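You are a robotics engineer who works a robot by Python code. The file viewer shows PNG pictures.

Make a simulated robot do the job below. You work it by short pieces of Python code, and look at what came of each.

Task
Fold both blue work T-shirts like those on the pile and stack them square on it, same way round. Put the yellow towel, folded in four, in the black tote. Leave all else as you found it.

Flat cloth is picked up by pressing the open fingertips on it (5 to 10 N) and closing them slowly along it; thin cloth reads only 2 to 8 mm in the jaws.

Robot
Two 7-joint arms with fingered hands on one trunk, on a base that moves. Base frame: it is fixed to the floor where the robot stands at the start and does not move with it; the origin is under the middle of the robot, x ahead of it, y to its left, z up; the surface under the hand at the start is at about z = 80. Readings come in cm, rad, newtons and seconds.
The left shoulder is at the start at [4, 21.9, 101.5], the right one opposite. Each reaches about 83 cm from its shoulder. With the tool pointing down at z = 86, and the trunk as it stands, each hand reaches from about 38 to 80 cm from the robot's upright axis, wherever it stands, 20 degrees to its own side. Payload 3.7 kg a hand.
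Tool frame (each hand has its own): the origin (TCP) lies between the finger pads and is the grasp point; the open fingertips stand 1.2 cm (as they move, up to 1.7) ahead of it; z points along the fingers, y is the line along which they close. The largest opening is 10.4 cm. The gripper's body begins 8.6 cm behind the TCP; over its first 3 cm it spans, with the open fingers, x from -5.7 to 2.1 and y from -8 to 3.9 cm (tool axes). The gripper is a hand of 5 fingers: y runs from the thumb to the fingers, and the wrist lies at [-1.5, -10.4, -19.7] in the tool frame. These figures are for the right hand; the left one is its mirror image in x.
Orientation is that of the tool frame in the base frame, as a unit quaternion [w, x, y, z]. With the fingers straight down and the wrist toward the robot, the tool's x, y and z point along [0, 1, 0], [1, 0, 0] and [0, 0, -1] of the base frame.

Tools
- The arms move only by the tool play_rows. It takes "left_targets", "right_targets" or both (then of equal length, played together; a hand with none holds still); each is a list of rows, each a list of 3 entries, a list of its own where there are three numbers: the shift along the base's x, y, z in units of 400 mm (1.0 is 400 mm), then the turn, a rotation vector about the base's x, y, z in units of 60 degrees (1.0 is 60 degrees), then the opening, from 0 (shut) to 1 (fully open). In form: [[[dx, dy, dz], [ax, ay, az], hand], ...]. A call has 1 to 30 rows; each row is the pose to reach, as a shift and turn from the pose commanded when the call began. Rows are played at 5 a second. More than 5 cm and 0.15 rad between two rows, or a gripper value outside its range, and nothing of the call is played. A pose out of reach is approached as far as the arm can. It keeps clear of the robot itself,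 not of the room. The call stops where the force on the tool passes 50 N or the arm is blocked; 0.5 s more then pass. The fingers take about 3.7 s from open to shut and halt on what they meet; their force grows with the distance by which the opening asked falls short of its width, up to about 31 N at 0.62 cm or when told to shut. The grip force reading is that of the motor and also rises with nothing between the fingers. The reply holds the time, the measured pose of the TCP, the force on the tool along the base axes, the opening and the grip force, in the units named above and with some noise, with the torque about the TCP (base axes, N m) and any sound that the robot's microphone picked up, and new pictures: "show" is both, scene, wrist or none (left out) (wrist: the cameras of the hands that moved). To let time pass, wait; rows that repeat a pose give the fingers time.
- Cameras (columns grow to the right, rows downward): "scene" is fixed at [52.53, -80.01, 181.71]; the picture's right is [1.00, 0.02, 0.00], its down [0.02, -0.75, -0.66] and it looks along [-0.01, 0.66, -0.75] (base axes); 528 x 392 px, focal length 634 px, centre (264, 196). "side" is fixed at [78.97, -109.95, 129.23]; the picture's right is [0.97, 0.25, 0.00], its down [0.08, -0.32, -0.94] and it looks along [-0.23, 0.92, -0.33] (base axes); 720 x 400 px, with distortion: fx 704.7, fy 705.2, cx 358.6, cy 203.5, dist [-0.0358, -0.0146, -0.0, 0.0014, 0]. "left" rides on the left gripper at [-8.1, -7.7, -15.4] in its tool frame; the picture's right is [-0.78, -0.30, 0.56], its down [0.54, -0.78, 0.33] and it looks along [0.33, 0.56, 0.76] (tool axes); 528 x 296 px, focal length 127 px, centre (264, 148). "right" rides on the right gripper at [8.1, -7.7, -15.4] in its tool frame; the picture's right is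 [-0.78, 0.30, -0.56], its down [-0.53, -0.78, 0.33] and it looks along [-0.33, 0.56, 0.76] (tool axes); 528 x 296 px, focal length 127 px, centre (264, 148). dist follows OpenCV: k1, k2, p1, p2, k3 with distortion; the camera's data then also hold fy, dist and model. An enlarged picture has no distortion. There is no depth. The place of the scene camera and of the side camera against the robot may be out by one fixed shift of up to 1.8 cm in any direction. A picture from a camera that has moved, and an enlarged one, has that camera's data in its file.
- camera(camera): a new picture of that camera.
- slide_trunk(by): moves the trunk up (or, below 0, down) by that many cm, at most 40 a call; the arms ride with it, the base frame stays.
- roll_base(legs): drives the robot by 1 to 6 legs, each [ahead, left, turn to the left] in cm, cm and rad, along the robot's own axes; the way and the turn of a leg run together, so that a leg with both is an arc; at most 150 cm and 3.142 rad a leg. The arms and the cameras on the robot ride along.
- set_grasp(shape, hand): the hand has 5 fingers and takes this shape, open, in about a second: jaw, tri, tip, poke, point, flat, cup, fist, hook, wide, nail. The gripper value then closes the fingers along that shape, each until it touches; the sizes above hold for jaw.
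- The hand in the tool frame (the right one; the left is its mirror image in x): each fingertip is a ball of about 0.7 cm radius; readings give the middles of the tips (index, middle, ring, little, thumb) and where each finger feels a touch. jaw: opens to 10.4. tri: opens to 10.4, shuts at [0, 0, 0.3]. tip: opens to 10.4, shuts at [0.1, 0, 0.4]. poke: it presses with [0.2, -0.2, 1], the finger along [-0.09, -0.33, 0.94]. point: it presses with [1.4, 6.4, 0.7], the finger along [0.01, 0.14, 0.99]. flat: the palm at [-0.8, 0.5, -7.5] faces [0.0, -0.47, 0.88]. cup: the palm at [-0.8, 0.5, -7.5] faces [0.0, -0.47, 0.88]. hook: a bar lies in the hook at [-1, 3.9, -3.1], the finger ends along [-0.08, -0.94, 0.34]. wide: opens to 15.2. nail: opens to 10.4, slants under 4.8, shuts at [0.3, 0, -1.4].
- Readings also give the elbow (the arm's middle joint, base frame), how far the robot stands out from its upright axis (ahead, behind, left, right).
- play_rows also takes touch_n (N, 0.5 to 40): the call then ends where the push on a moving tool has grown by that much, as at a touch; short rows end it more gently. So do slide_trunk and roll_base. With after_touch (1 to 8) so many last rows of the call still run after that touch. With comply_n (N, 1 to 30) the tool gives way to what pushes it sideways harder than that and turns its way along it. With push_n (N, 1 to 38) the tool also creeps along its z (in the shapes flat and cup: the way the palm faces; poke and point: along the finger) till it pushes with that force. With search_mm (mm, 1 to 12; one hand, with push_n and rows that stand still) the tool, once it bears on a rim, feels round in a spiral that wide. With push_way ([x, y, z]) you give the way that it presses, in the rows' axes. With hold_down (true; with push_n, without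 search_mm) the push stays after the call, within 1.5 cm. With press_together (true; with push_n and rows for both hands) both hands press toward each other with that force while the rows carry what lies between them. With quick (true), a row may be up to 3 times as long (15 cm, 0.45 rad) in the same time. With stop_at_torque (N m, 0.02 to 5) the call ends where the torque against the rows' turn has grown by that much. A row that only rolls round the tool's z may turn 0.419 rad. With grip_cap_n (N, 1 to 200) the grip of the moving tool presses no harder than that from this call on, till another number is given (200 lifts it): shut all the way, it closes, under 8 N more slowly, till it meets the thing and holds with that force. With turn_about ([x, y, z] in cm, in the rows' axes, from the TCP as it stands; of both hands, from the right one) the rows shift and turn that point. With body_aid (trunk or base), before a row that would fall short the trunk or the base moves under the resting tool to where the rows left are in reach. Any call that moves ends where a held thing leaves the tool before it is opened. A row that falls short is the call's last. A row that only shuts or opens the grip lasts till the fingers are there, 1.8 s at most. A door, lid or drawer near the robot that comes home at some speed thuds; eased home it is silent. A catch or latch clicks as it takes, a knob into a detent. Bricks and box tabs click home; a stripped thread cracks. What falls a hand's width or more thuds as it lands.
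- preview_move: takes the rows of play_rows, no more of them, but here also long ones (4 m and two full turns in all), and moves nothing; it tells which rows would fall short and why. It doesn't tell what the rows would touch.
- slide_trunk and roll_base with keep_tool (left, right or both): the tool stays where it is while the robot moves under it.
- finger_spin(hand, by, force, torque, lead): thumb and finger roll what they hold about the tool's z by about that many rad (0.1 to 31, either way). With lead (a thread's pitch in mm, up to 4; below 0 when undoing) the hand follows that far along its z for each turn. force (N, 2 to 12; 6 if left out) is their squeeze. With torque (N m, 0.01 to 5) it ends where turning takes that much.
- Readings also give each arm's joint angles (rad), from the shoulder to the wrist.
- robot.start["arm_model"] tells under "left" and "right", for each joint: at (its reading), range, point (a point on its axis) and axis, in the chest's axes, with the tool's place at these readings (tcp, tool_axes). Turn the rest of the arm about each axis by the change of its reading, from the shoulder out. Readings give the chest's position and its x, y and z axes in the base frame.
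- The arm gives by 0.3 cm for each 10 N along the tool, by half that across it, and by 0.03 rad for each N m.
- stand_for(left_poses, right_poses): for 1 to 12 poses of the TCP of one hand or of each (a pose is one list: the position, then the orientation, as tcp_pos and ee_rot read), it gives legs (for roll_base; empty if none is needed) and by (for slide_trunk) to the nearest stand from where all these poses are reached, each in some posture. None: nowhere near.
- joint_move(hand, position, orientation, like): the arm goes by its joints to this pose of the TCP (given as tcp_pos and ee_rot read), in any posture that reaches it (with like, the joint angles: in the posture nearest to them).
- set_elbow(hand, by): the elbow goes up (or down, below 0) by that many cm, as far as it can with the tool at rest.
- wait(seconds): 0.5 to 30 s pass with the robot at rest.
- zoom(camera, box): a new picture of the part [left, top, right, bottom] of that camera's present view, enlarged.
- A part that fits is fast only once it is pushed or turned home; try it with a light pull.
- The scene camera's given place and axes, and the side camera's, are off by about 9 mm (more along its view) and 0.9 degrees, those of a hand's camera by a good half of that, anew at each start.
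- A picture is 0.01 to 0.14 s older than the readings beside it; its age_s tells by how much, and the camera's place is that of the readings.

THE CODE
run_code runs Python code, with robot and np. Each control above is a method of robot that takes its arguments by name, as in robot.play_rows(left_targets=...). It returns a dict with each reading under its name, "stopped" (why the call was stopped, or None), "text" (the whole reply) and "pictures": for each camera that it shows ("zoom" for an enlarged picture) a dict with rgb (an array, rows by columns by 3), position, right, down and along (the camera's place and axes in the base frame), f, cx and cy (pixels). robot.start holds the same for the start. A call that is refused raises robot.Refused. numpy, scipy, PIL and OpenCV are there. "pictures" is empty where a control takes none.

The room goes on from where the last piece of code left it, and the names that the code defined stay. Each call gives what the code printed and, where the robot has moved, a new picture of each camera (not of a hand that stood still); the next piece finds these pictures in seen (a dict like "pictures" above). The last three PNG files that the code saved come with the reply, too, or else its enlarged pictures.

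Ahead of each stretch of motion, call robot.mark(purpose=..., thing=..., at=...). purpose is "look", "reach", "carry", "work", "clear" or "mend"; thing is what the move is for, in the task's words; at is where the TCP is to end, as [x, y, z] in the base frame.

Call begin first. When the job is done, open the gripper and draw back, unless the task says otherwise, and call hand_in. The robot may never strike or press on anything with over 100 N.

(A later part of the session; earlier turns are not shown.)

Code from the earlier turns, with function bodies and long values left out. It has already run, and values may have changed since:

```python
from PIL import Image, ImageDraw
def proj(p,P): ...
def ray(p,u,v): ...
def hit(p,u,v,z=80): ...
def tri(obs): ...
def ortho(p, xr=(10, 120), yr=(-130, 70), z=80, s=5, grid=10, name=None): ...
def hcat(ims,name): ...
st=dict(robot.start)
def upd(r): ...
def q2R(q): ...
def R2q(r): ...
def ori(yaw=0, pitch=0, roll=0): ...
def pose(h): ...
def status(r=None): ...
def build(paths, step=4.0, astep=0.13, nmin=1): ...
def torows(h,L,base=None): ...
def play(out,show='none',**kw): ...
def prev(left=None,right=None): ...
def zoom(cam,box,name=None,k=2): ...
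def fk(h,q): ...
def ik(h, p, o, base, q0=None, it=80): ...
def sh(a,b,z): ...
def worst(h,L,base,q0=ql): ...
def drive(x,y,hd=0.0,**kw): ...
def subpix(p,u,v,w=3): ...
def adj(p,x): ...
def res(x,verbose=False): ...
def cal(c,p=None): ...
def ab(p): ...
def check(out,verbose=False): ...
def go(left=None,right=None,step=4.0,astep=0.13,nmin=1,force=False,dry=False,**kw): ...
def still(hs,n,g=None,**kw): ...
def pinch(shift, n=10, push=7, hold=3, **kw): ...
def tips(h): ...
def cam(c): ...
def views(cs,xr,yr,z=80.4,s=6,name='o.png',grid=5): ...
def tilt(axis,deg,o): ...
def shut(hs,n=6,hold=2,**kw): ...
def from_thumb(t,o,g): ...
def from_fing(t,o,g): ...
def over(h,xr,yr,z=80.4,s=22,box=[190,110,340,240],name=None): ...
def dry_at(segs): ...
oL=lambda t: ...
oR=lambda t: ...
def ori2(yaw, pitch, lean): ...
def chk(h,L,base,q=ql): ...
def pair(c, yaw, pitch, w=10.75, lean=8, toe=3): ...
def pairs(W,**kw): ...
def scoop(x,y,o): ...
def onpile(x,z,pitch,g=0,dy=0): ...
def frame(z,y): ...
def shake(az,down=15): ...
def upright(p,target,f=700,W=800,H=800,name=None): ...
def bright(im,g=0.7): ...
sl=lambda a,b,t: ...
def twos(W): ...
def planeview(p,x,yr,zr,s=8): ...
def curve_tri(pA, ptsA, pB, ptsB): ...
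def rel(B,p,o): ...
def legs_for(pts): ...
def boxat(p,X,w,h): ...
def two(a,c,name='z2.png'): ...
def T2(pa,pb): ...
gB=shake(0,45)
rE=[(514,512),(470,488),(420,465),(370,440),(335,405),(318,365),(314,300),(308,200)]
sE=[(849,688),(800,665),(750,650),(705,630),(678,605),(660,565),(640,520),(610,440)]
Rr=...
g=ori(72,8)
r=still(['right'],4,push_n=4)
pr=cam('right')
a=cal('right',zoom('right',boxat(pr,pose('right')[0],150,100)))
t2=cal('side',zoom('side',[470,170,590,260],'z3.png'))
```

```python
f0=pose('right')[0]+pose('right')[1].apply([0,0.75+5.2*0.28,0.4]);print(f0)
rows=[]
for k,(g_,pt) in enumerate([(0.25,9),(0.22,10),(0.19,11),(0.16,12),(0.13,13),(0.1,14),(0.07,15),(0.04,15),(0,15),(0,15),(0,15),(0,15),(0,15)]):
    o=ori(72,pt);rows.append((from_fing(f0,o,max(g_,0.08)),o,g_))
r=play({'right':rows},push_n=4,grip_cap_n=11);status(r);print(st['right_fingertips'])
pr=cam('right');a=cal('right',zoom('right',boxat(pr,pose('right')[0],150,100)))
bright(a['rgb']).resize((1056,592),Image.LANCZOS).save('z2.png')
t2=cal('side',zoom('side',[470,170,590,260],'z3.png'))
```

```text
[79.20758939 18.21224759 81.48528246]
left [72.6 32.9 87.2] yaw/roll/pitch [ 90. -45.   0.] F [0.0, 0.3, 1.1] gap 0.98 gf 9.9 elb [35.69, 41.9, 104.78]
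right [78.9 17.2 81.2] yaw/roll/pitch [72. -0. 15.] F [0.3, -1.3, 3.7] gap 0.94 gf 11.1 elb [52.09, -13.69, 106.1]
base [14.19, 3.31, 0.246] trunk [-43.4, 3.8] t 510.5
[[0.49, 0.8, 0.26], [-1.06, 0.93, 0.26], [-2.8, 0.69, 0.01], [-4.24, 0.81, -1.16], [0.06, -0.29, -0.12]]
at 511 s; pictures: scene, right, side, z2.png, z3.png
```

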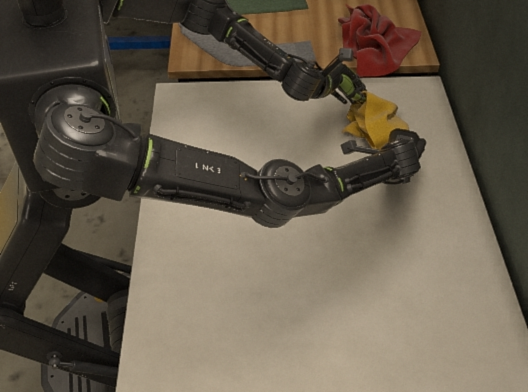

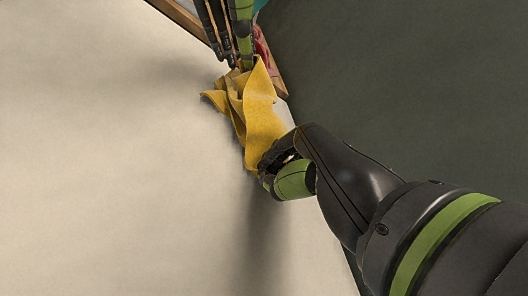

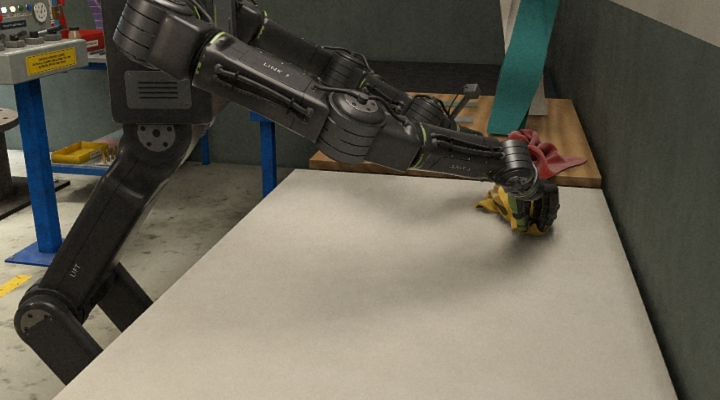

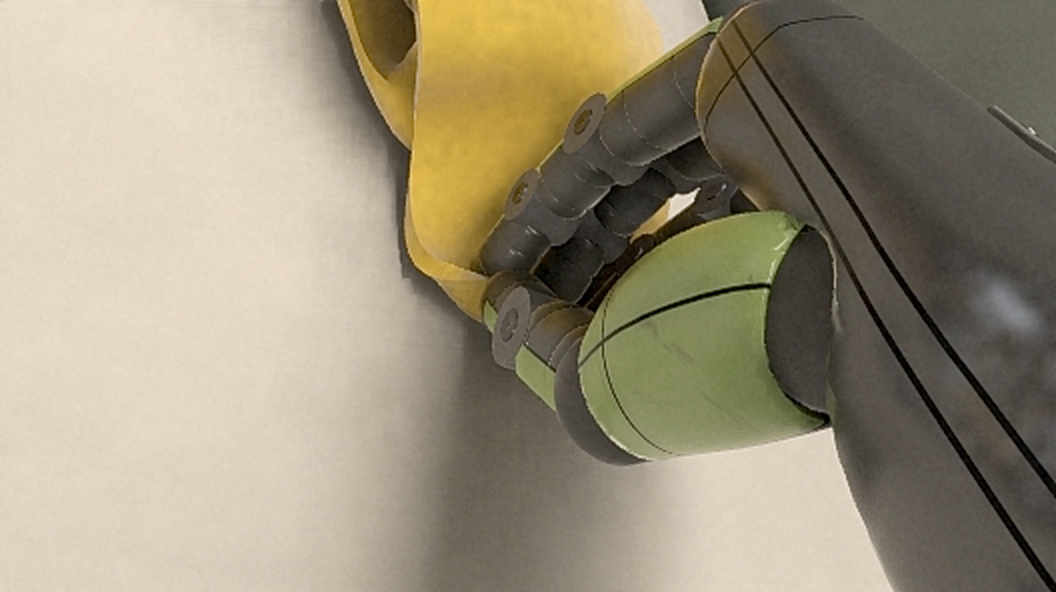

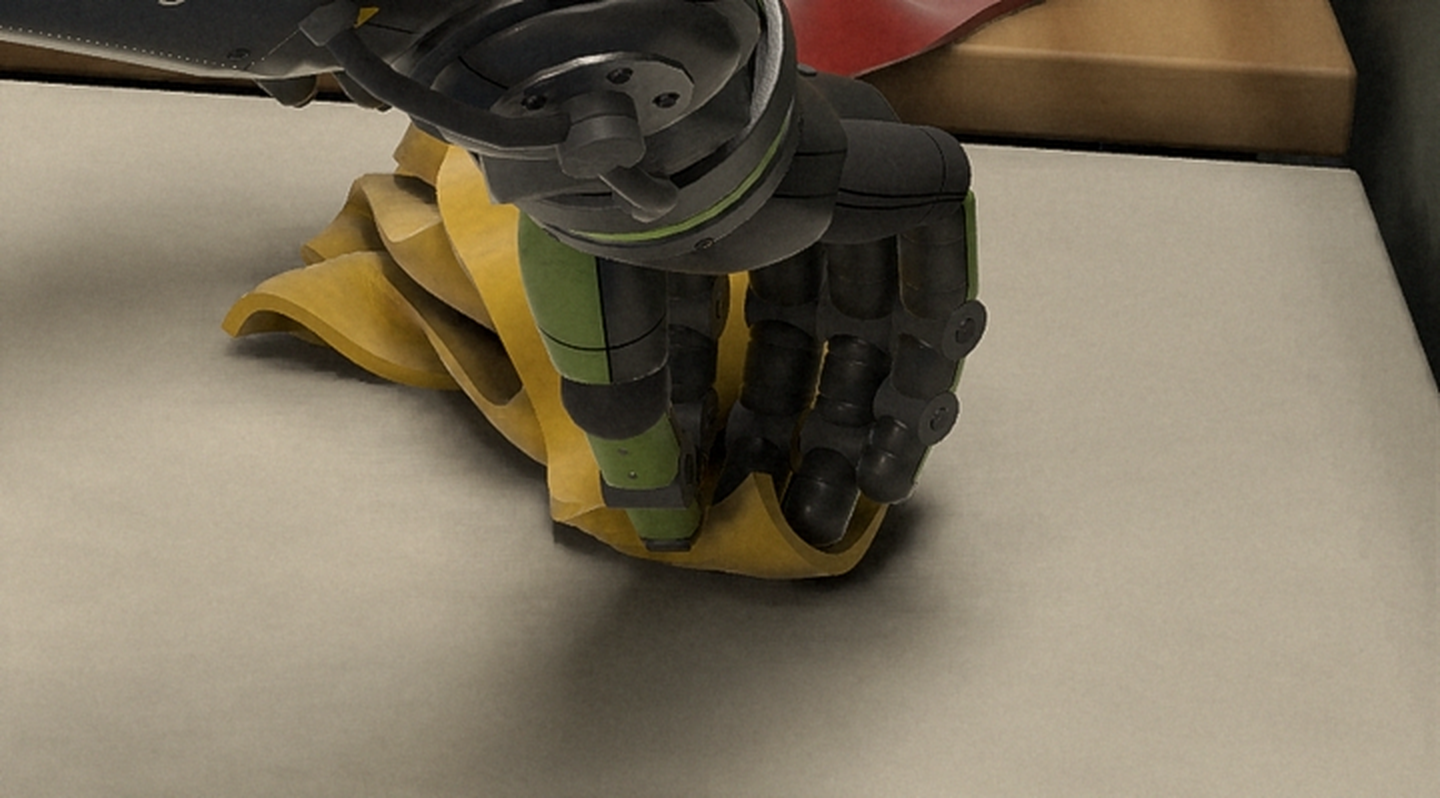

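```python
robot.mark(purpose='work',thing='yellow towel, lift and spread',at=[70,28,132])
gT=ori(14,35)
r=go([([72,32.5,91],gB,0),([71,31.5,99],sl(gB,gT,0.25),0)],[([78.5,16,86],ori(70,14),0),([76.5,11.5,97],ori(55,18),0)],step=1.8,astep=0.08);status(r)
print(st['left_fingertips'],st['right_fingertips'])
pl=cam('left');pr=cam('right')
c=cal('left',zoom('left',[180,100,460,296]));a=cal('right',zoom('right',[100,60,380,260]))
two(a,c)
t2=cal('side',zoom('side',[420,80,620,260],'z3.png'))
```

```text
STOPPED: stopped in row 10 (right hand): the held thing left the tool; the commanded pose is now the measured one
left [71.  31.5 99. ] yaw/roll/pitch [ 65. -38.  17.] F [-0.2, 0.2, 0.7] gap 1.01 gf 9.7 elb [36.2, 45.29, 111.0]
right [76.5 11.4 96.8] yaw/roll/pitch [55. -0. 18.] F [0.0, -0.5, -0.1] gap 0.0 gf 0.5 elb [53.29, -27.7, 116.11]
base [14.19, 3.31, 0.246] trunk [-43.4, 3.8] t 513.4
[[-0.55, 1.02, 0.34], [1.13, 1.0, 0.23], [2.79, 0.79, -0.03], [4.28, 0.82, -1.17], [-0.05, -0.44, 0.1]] [[0.57, 0.82, 0.43], [-1.11, 0.5, 0.37], [-2.82, 0.23, 0.15], [-4.29, 0.3, -1.18], [0.09, -0.29, 0.1]]
at 514 s; pictures: scene, right, left, side, z2.png, z3.png
```

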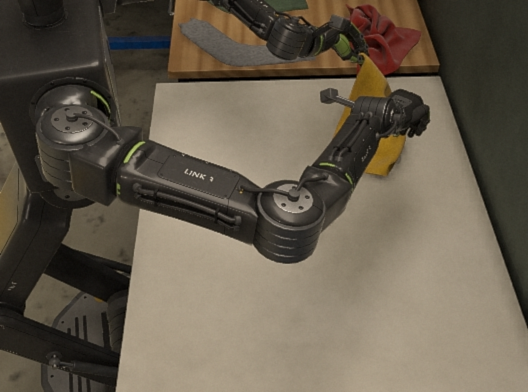

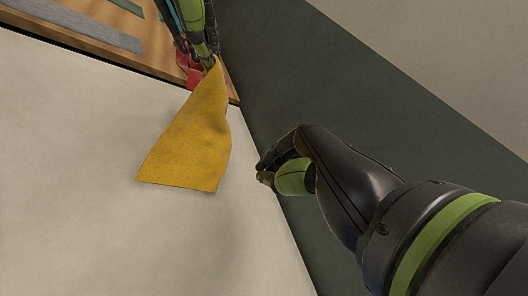

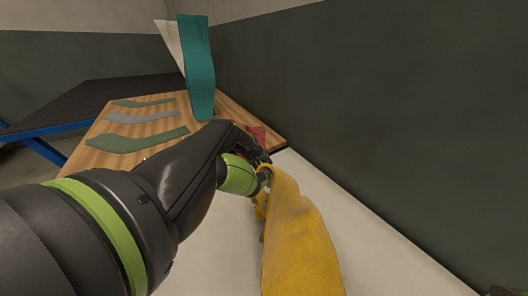

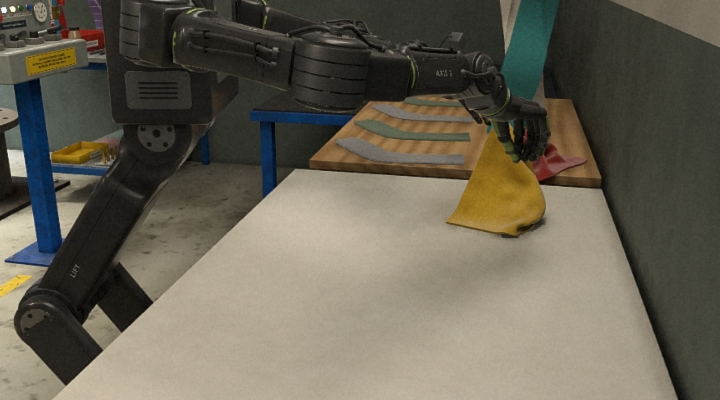

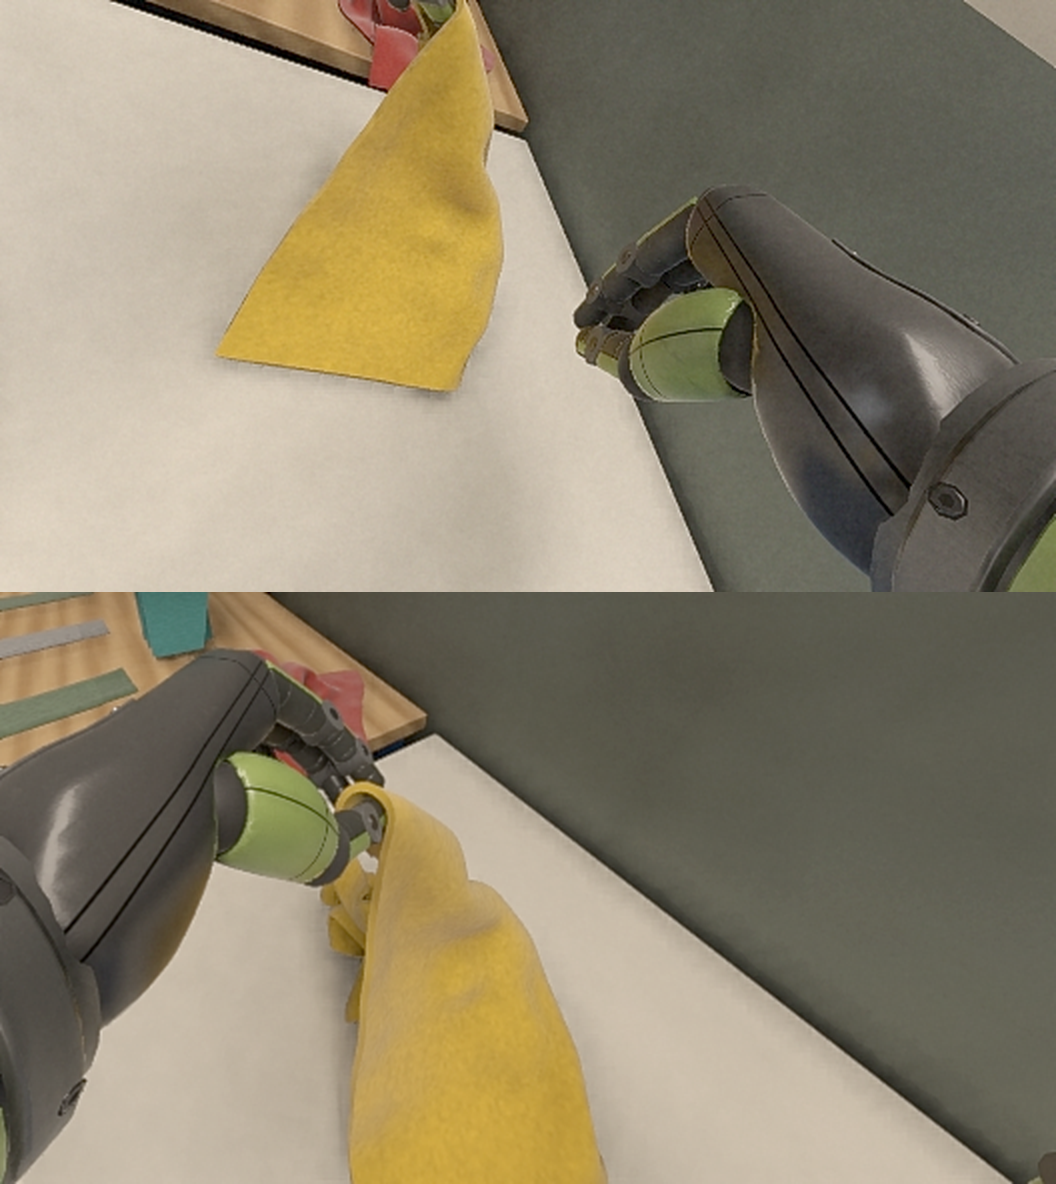

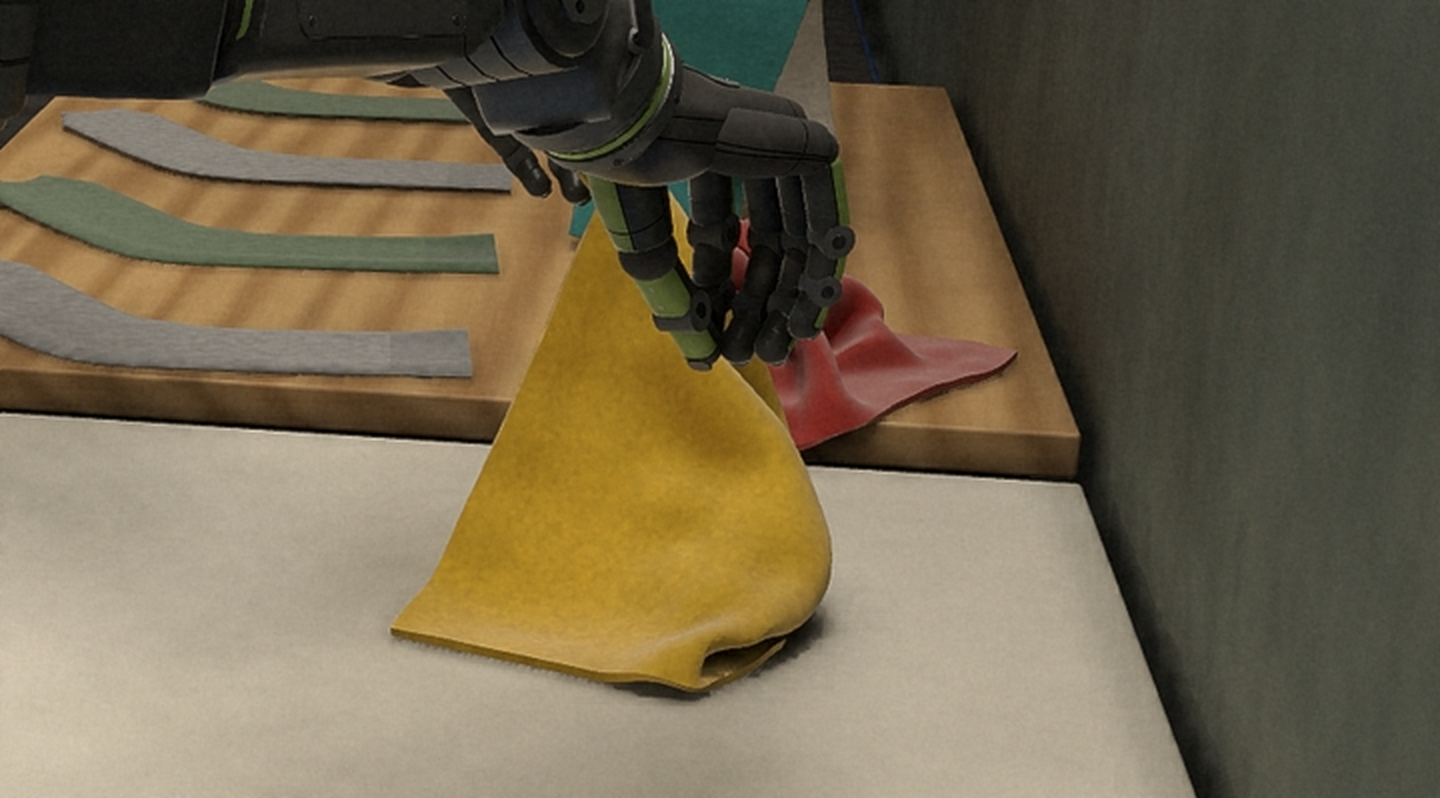

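```python
robot.mark(purpose='mend',thing='yellow towel, second corner',at=[68,25,124])
L=[([70,28.5,111],sl(gB,gT,0.55),0),([68,25,124],sl(gB,gT,0.85),0)]
Rr=[([71,5,97],ori(48,22),0.3),([63,3,98],ori(40,28),0.45)]
print(go(L,Rr,dry=True))
r=go(L,Rr,step=2.2,astep=0.1,grip_cap_n=11);status(r)
pl=cam('left');pr=cam('right')
c=cal('left',zoom('left',[180,100,460,296]));a=cal('right',zoom('right',[60,0,380,240]))
two(a,c)
t2=cal('side',zoom('side',[380,20,620,270],'z3.png'))
t1=cal('scene',zoom('scene',[280,0,460,200],'z1.png'))
```

```text
every row is in reach
True
left [ 67.9  25.1 124. ] yaw/roll/pitch [22. -9. 34.] F [-0.5, 0.5, 0.2] gap 0.66 gf 10.4 elb [36.2, 45.98, 126.61]
right [63.   3.  98.1] yaw/roll/pitch [40. -0. 28.] F [0.5, -0.3, 0.1] gap 4.65 gf 0.0 elb [44.9, -38.99, 111.29]
base [14.19, 3.31, 0.246] trunk [-43.4, 3.8] t 518.1
at 523 s; pictures: scene, right, left, side, z2.png, z3.png, z1.png
```

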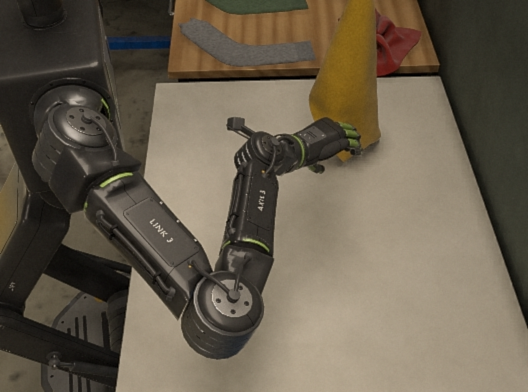

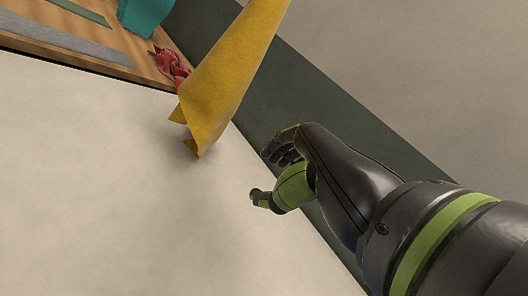

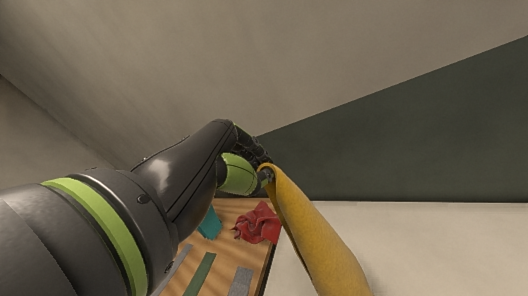

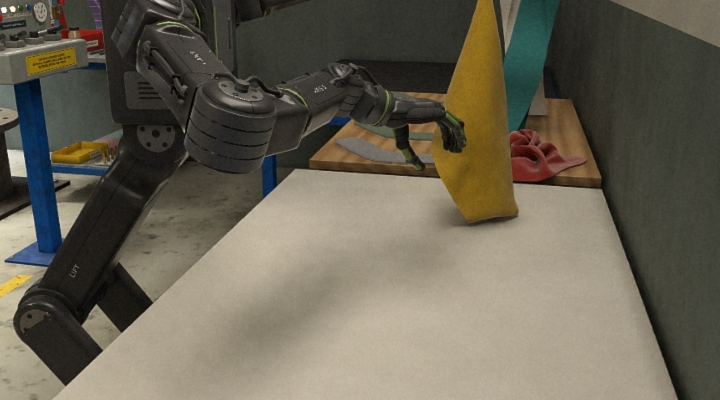

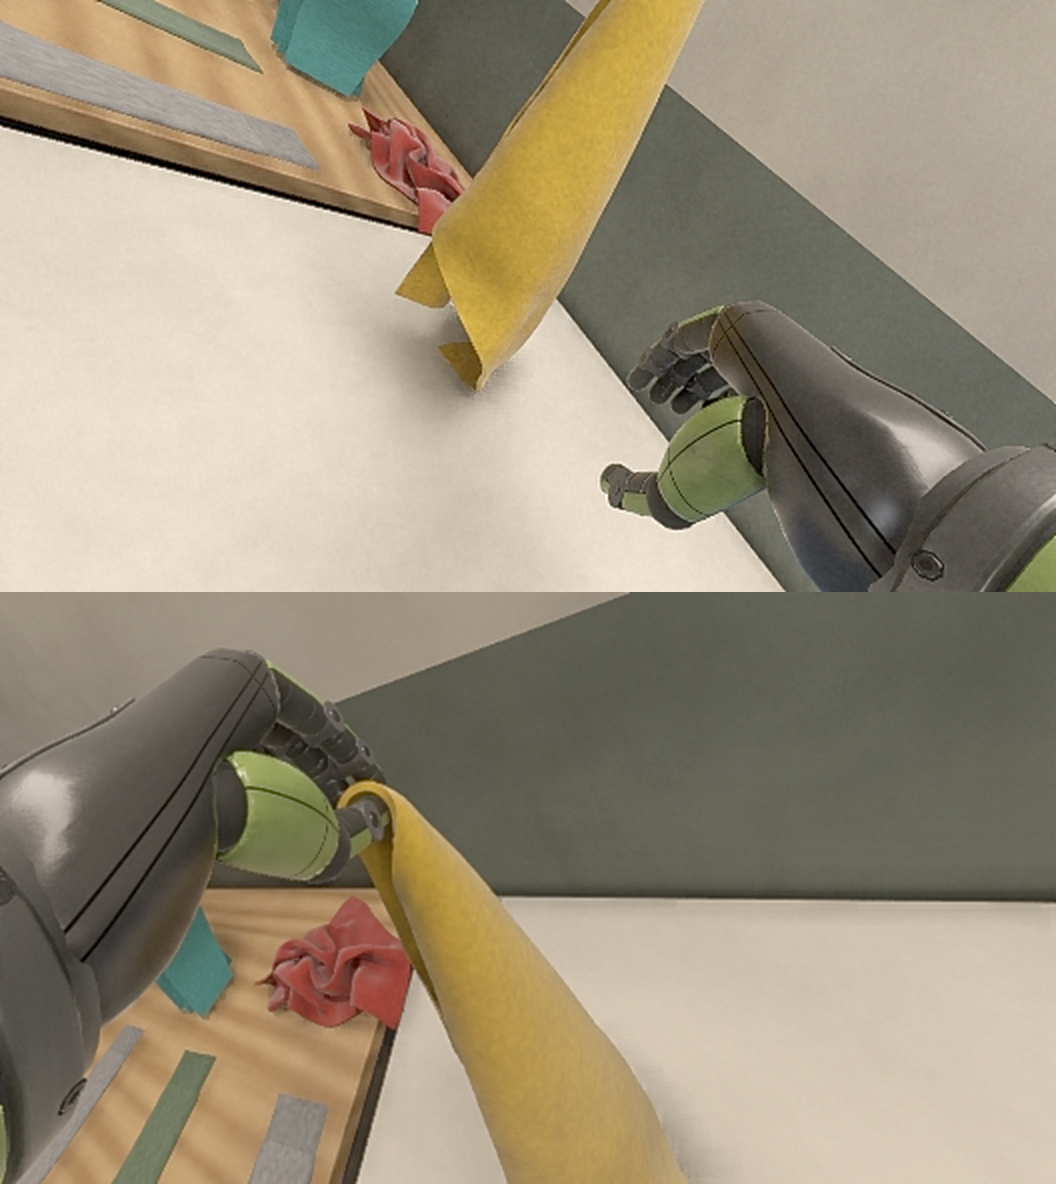

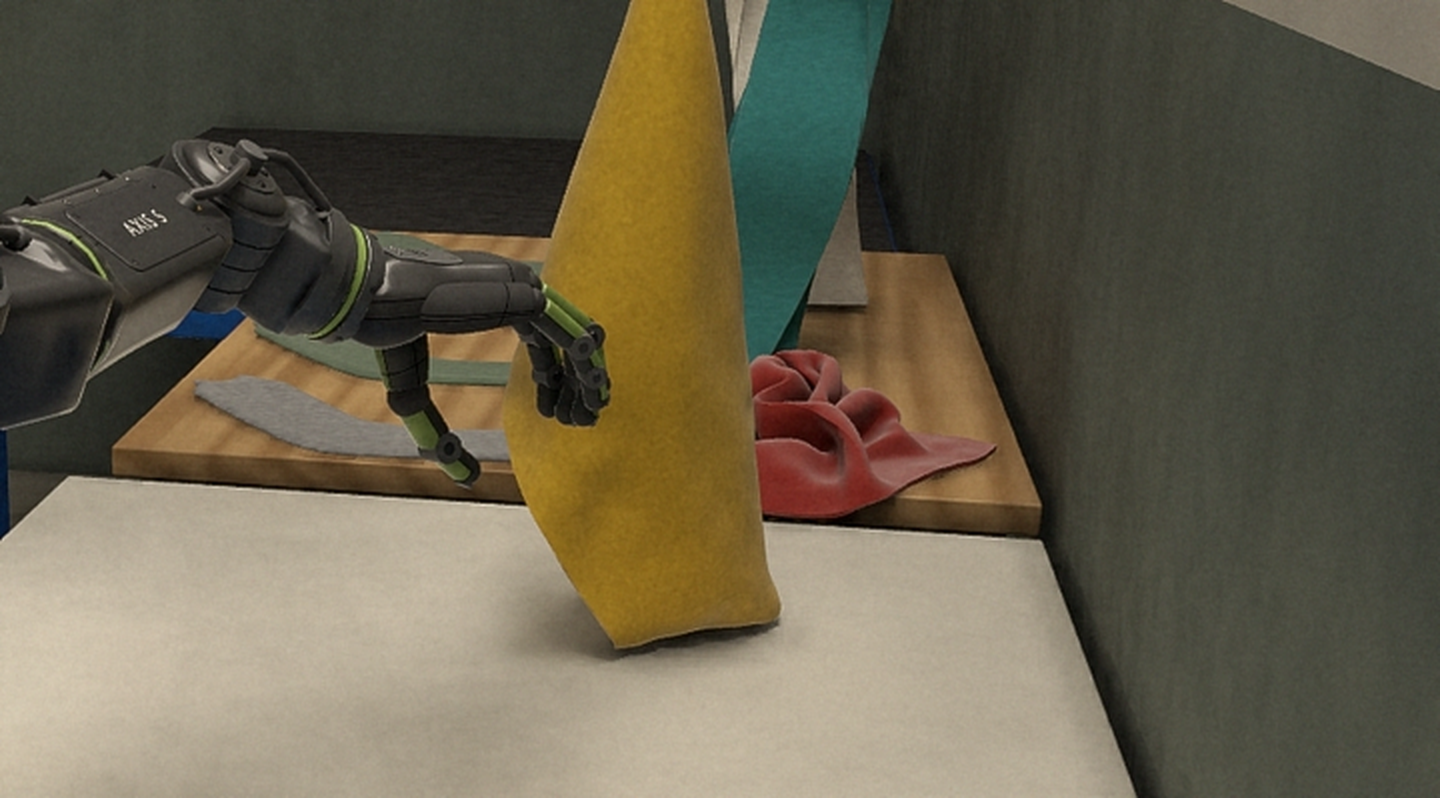

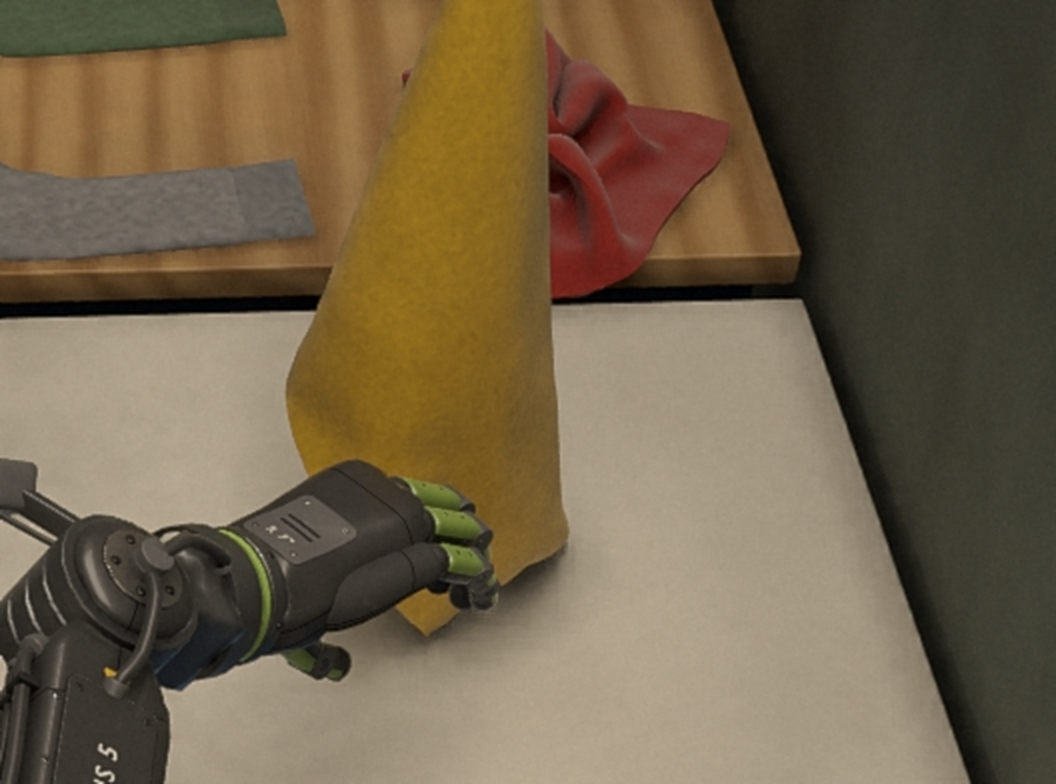

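```python
q=upright(cal('right',zoom('right',[120,0,320,190])),[66,26,100],f=900,W=700,H=1000,name='z1.png')
a=cal('right',zoom('right',[140,60,260,180]));bright(a['rgb']).resize((1056,592),Image.LANCZOS).save('z2.png')
c=cal('left',zoom('left',[250,150,400,296]));bright(c['rgb']).resize((1056,592),Image.LANCZOS).save('z3.png')
print(a['position'],c['position'],st['left_fingertips'])
```

```text
[ 47.40503094   0.61945556 107.77121236] [ 56.6665884   13.48231186 133.64852633] [[-0.58, 1.01, 0.4], [1.13, 0.83, 0.08], [2.85, 0.63, 0.04], [4.32, 0.68, -1.18], [-0.26, -0.43, 0.1]]
at 525 s; pictures: z1.png, z2.png, z3.png
```

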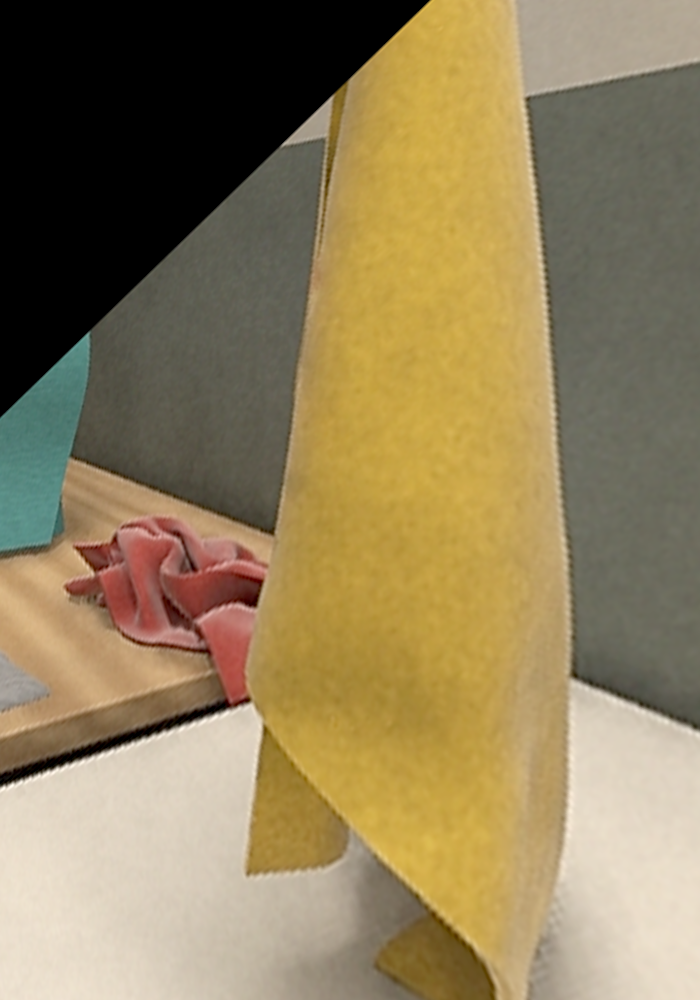

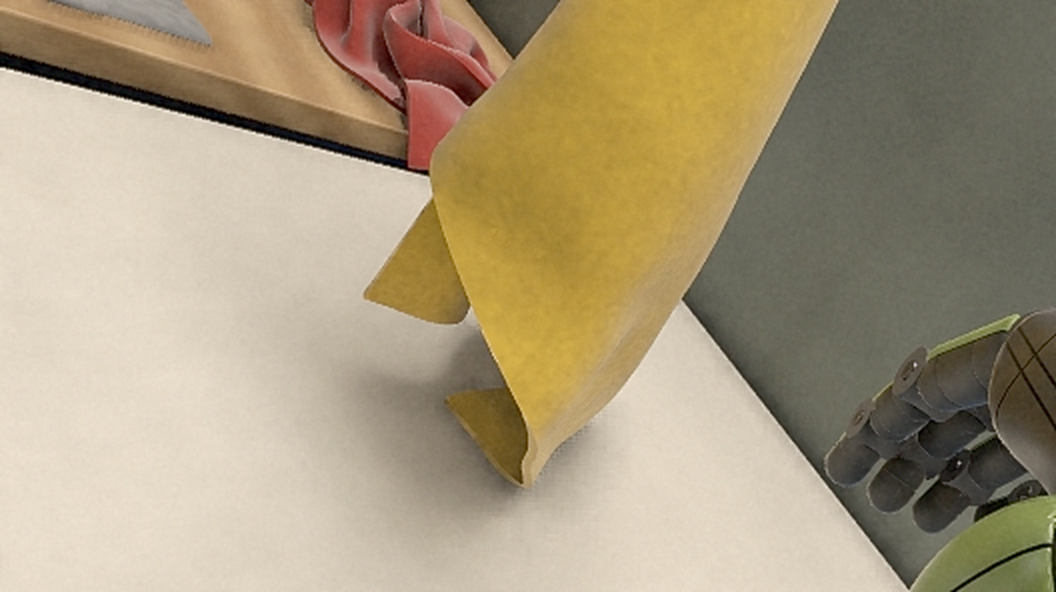

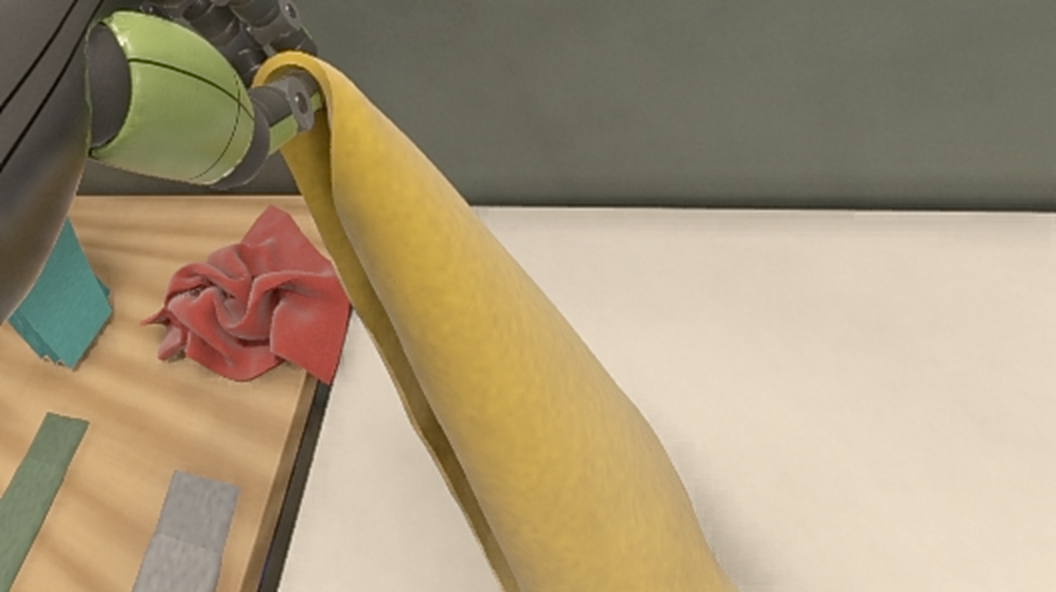

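```python
t2=cal('side',zoom('side',[380,20,620,270],'z3.png'));t1=cal('scene',zoom('scene',[280,0,460,200],'z1.png'))
X,e=tri([(t2,505/2,425/2),(t1,287/2,400/2),(a,431/2,170/2)]);print(X,e,np.linalg.norm(X-pose('left')[0]))
X,e=tri([(t2,617/2,648/2),(t1,427/2,635/2),(a,526/2,487/2)]);print(X,e,np.linalg.norm(X-pose('left')[0]))
print(hit(a,446/2,400/2,80.4),[np.round(hit(a,364/2,295/2,z),1) for z in (81,84,87)])
for o in curve_tri(a,[(431,170),(440,220),(465,290),(495,360),(520,415)],t2,[(505,425),(512,470),(540,530),(580,590),(617,648)]):print(o)
```

```text
[59.73026588 23.20169683 94.02617758] [1.0577728105610245, 0.40154723718829144, 1.1671340522871108] 31.11141925402595
[67.77513846 18.31142341 80.88871856] [0.17993836926893966, 0.10369895248947474, 0.22425227478261153] 43.61680644389885
[66.72718336 25.32620575 80.4       ] [array([65. , 32.9, 81. ]), array([63. , 29.3, 84. ]), array([61. , 25.6, 87. ])]
(array([60. , 23.3, 94. ]), 1.09)
(array([60. , 21.6, 93.8]), 0.44)
(array([60.4, 19. , 93.2]), 0.01)
(array([61. , 16.9, 91.9]), 0.01)
(array([62.3, 15.7, 90.2]), 0.01)
at 525 s; pictures: z3.png, z1.png
```

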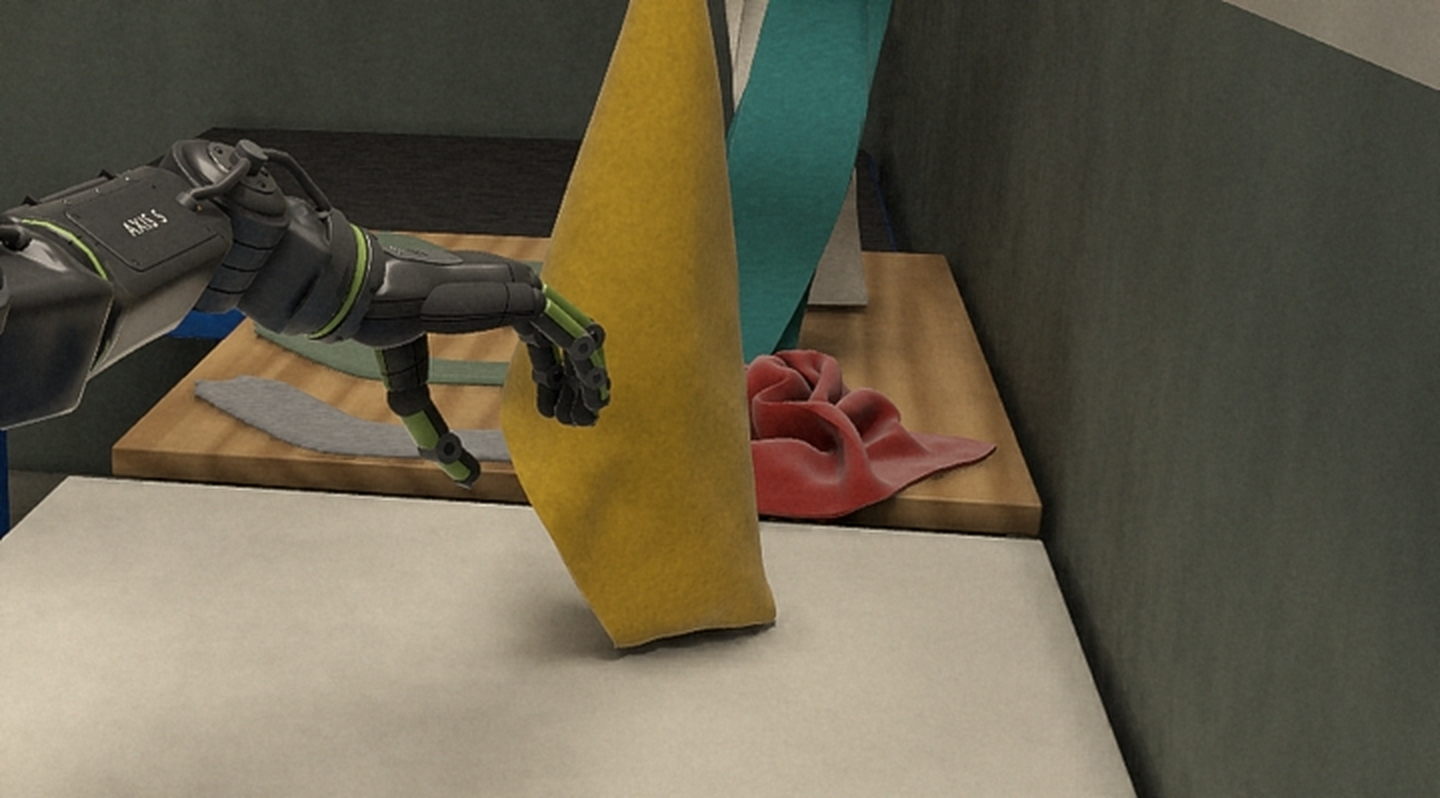

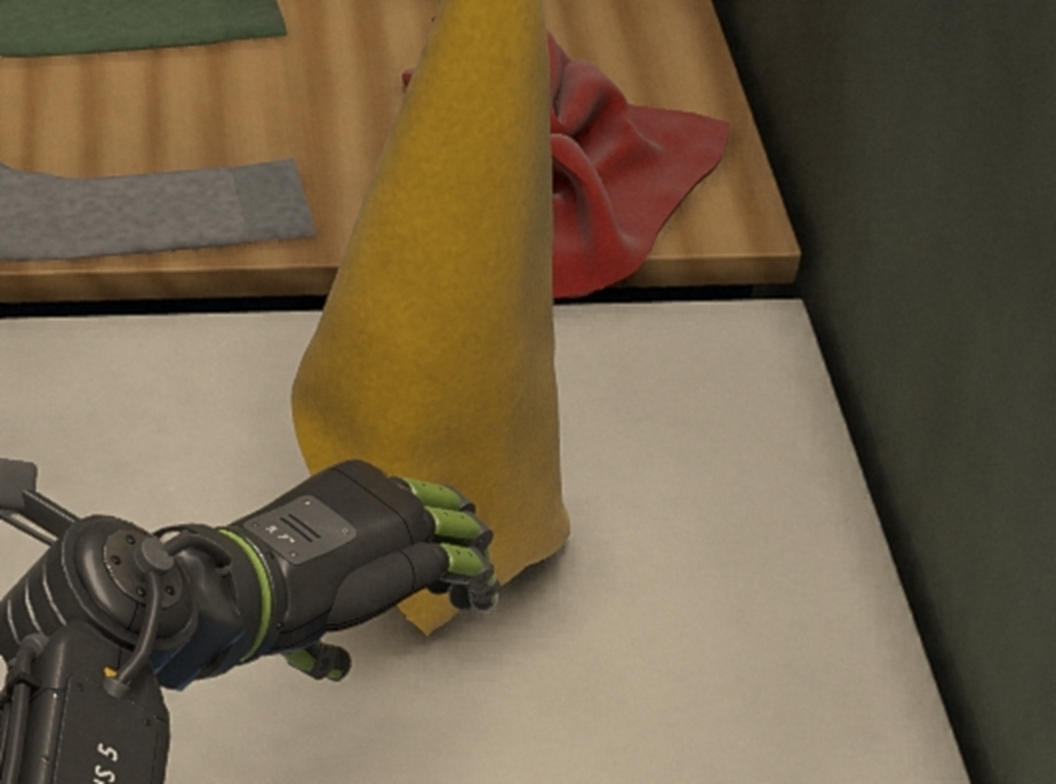

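```python
for nm,o in (('shake0/40',shake(0,40)),('shake10/35',shake(10,35)),('shake-10/45',shake(-10,45)),('0.25',sl(gB,gT,0.25))):
    print(nm,go([([67,21,130],sl(pose('left')[1],o,0.5),0),([66,18,133.5],o,0)],None,dry=True))
```

```text
every row is in reach
shake0/40 True
every row is in reach
shake10/35 True
every row is in reach
shake-10/45 True
every row is in reach
0.25 True
at 525 s; pictures: scene, side
```

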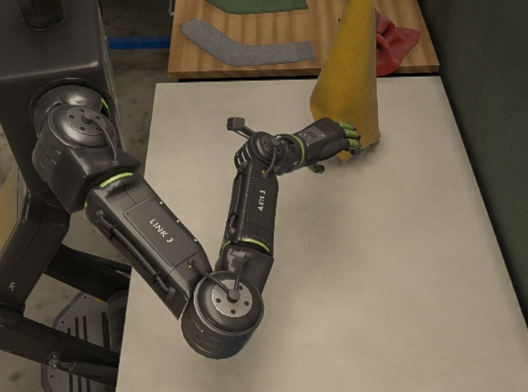

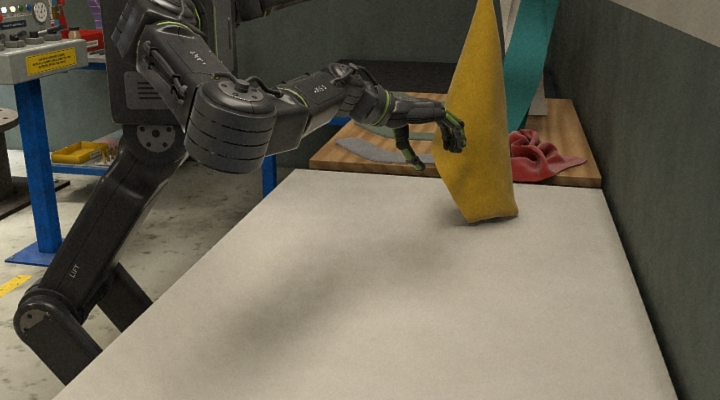

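```python
oS=shake(5,40)
r=go([([67.5,23,130.5],sl(pose('left')[1],oS,0.45),0),([67,20,134.5],oS,0)],None,step=1.5,astep=0.09);status(r)
def look3():
    global t1,t2,a,c,q
    t2=cal('side',zoom('side',[360,0,620,270],'z3.png'));t1=cal('scene',zoom('scene',[260,0,480,220],'z1.png'))
    a=cal('right',zoom('right',[100,0,340,200]));bright(a['rgb']).resize((1056,592),Image.LANCZOS).save('z2.png')
look3();print(st['left_fingertips'])
```

```text
left [ 67.   19.9 134.5] yaw/roll/pitch [ 95. -50.   0.] F [-0.2, 0.6, 0.6] gap 0.66 gf 11.1 elb [36.01, 32.4, 140.49]
right [63.   2.9 98.1] yaw/roll/pitch [40.  0. 28.] F [0.5, -0.6, 0.4] gap 4.65 gf 0.0 elb [44.91, -38.99, 111.41]
base [14.19, 3.3, 0.246] trunk [-43.4, 3.8] t 528.9
[[-0.58, 1.01, 0.4], [1.09, 0.79, 0.31], [2.85, 0.63, 0.04], [4.32, 0.68, -1.18], [-0.13, -0.43, 0.04]]
at 532 s; pictures: scene, left, side, z3.png, z1.png, z2.png
```

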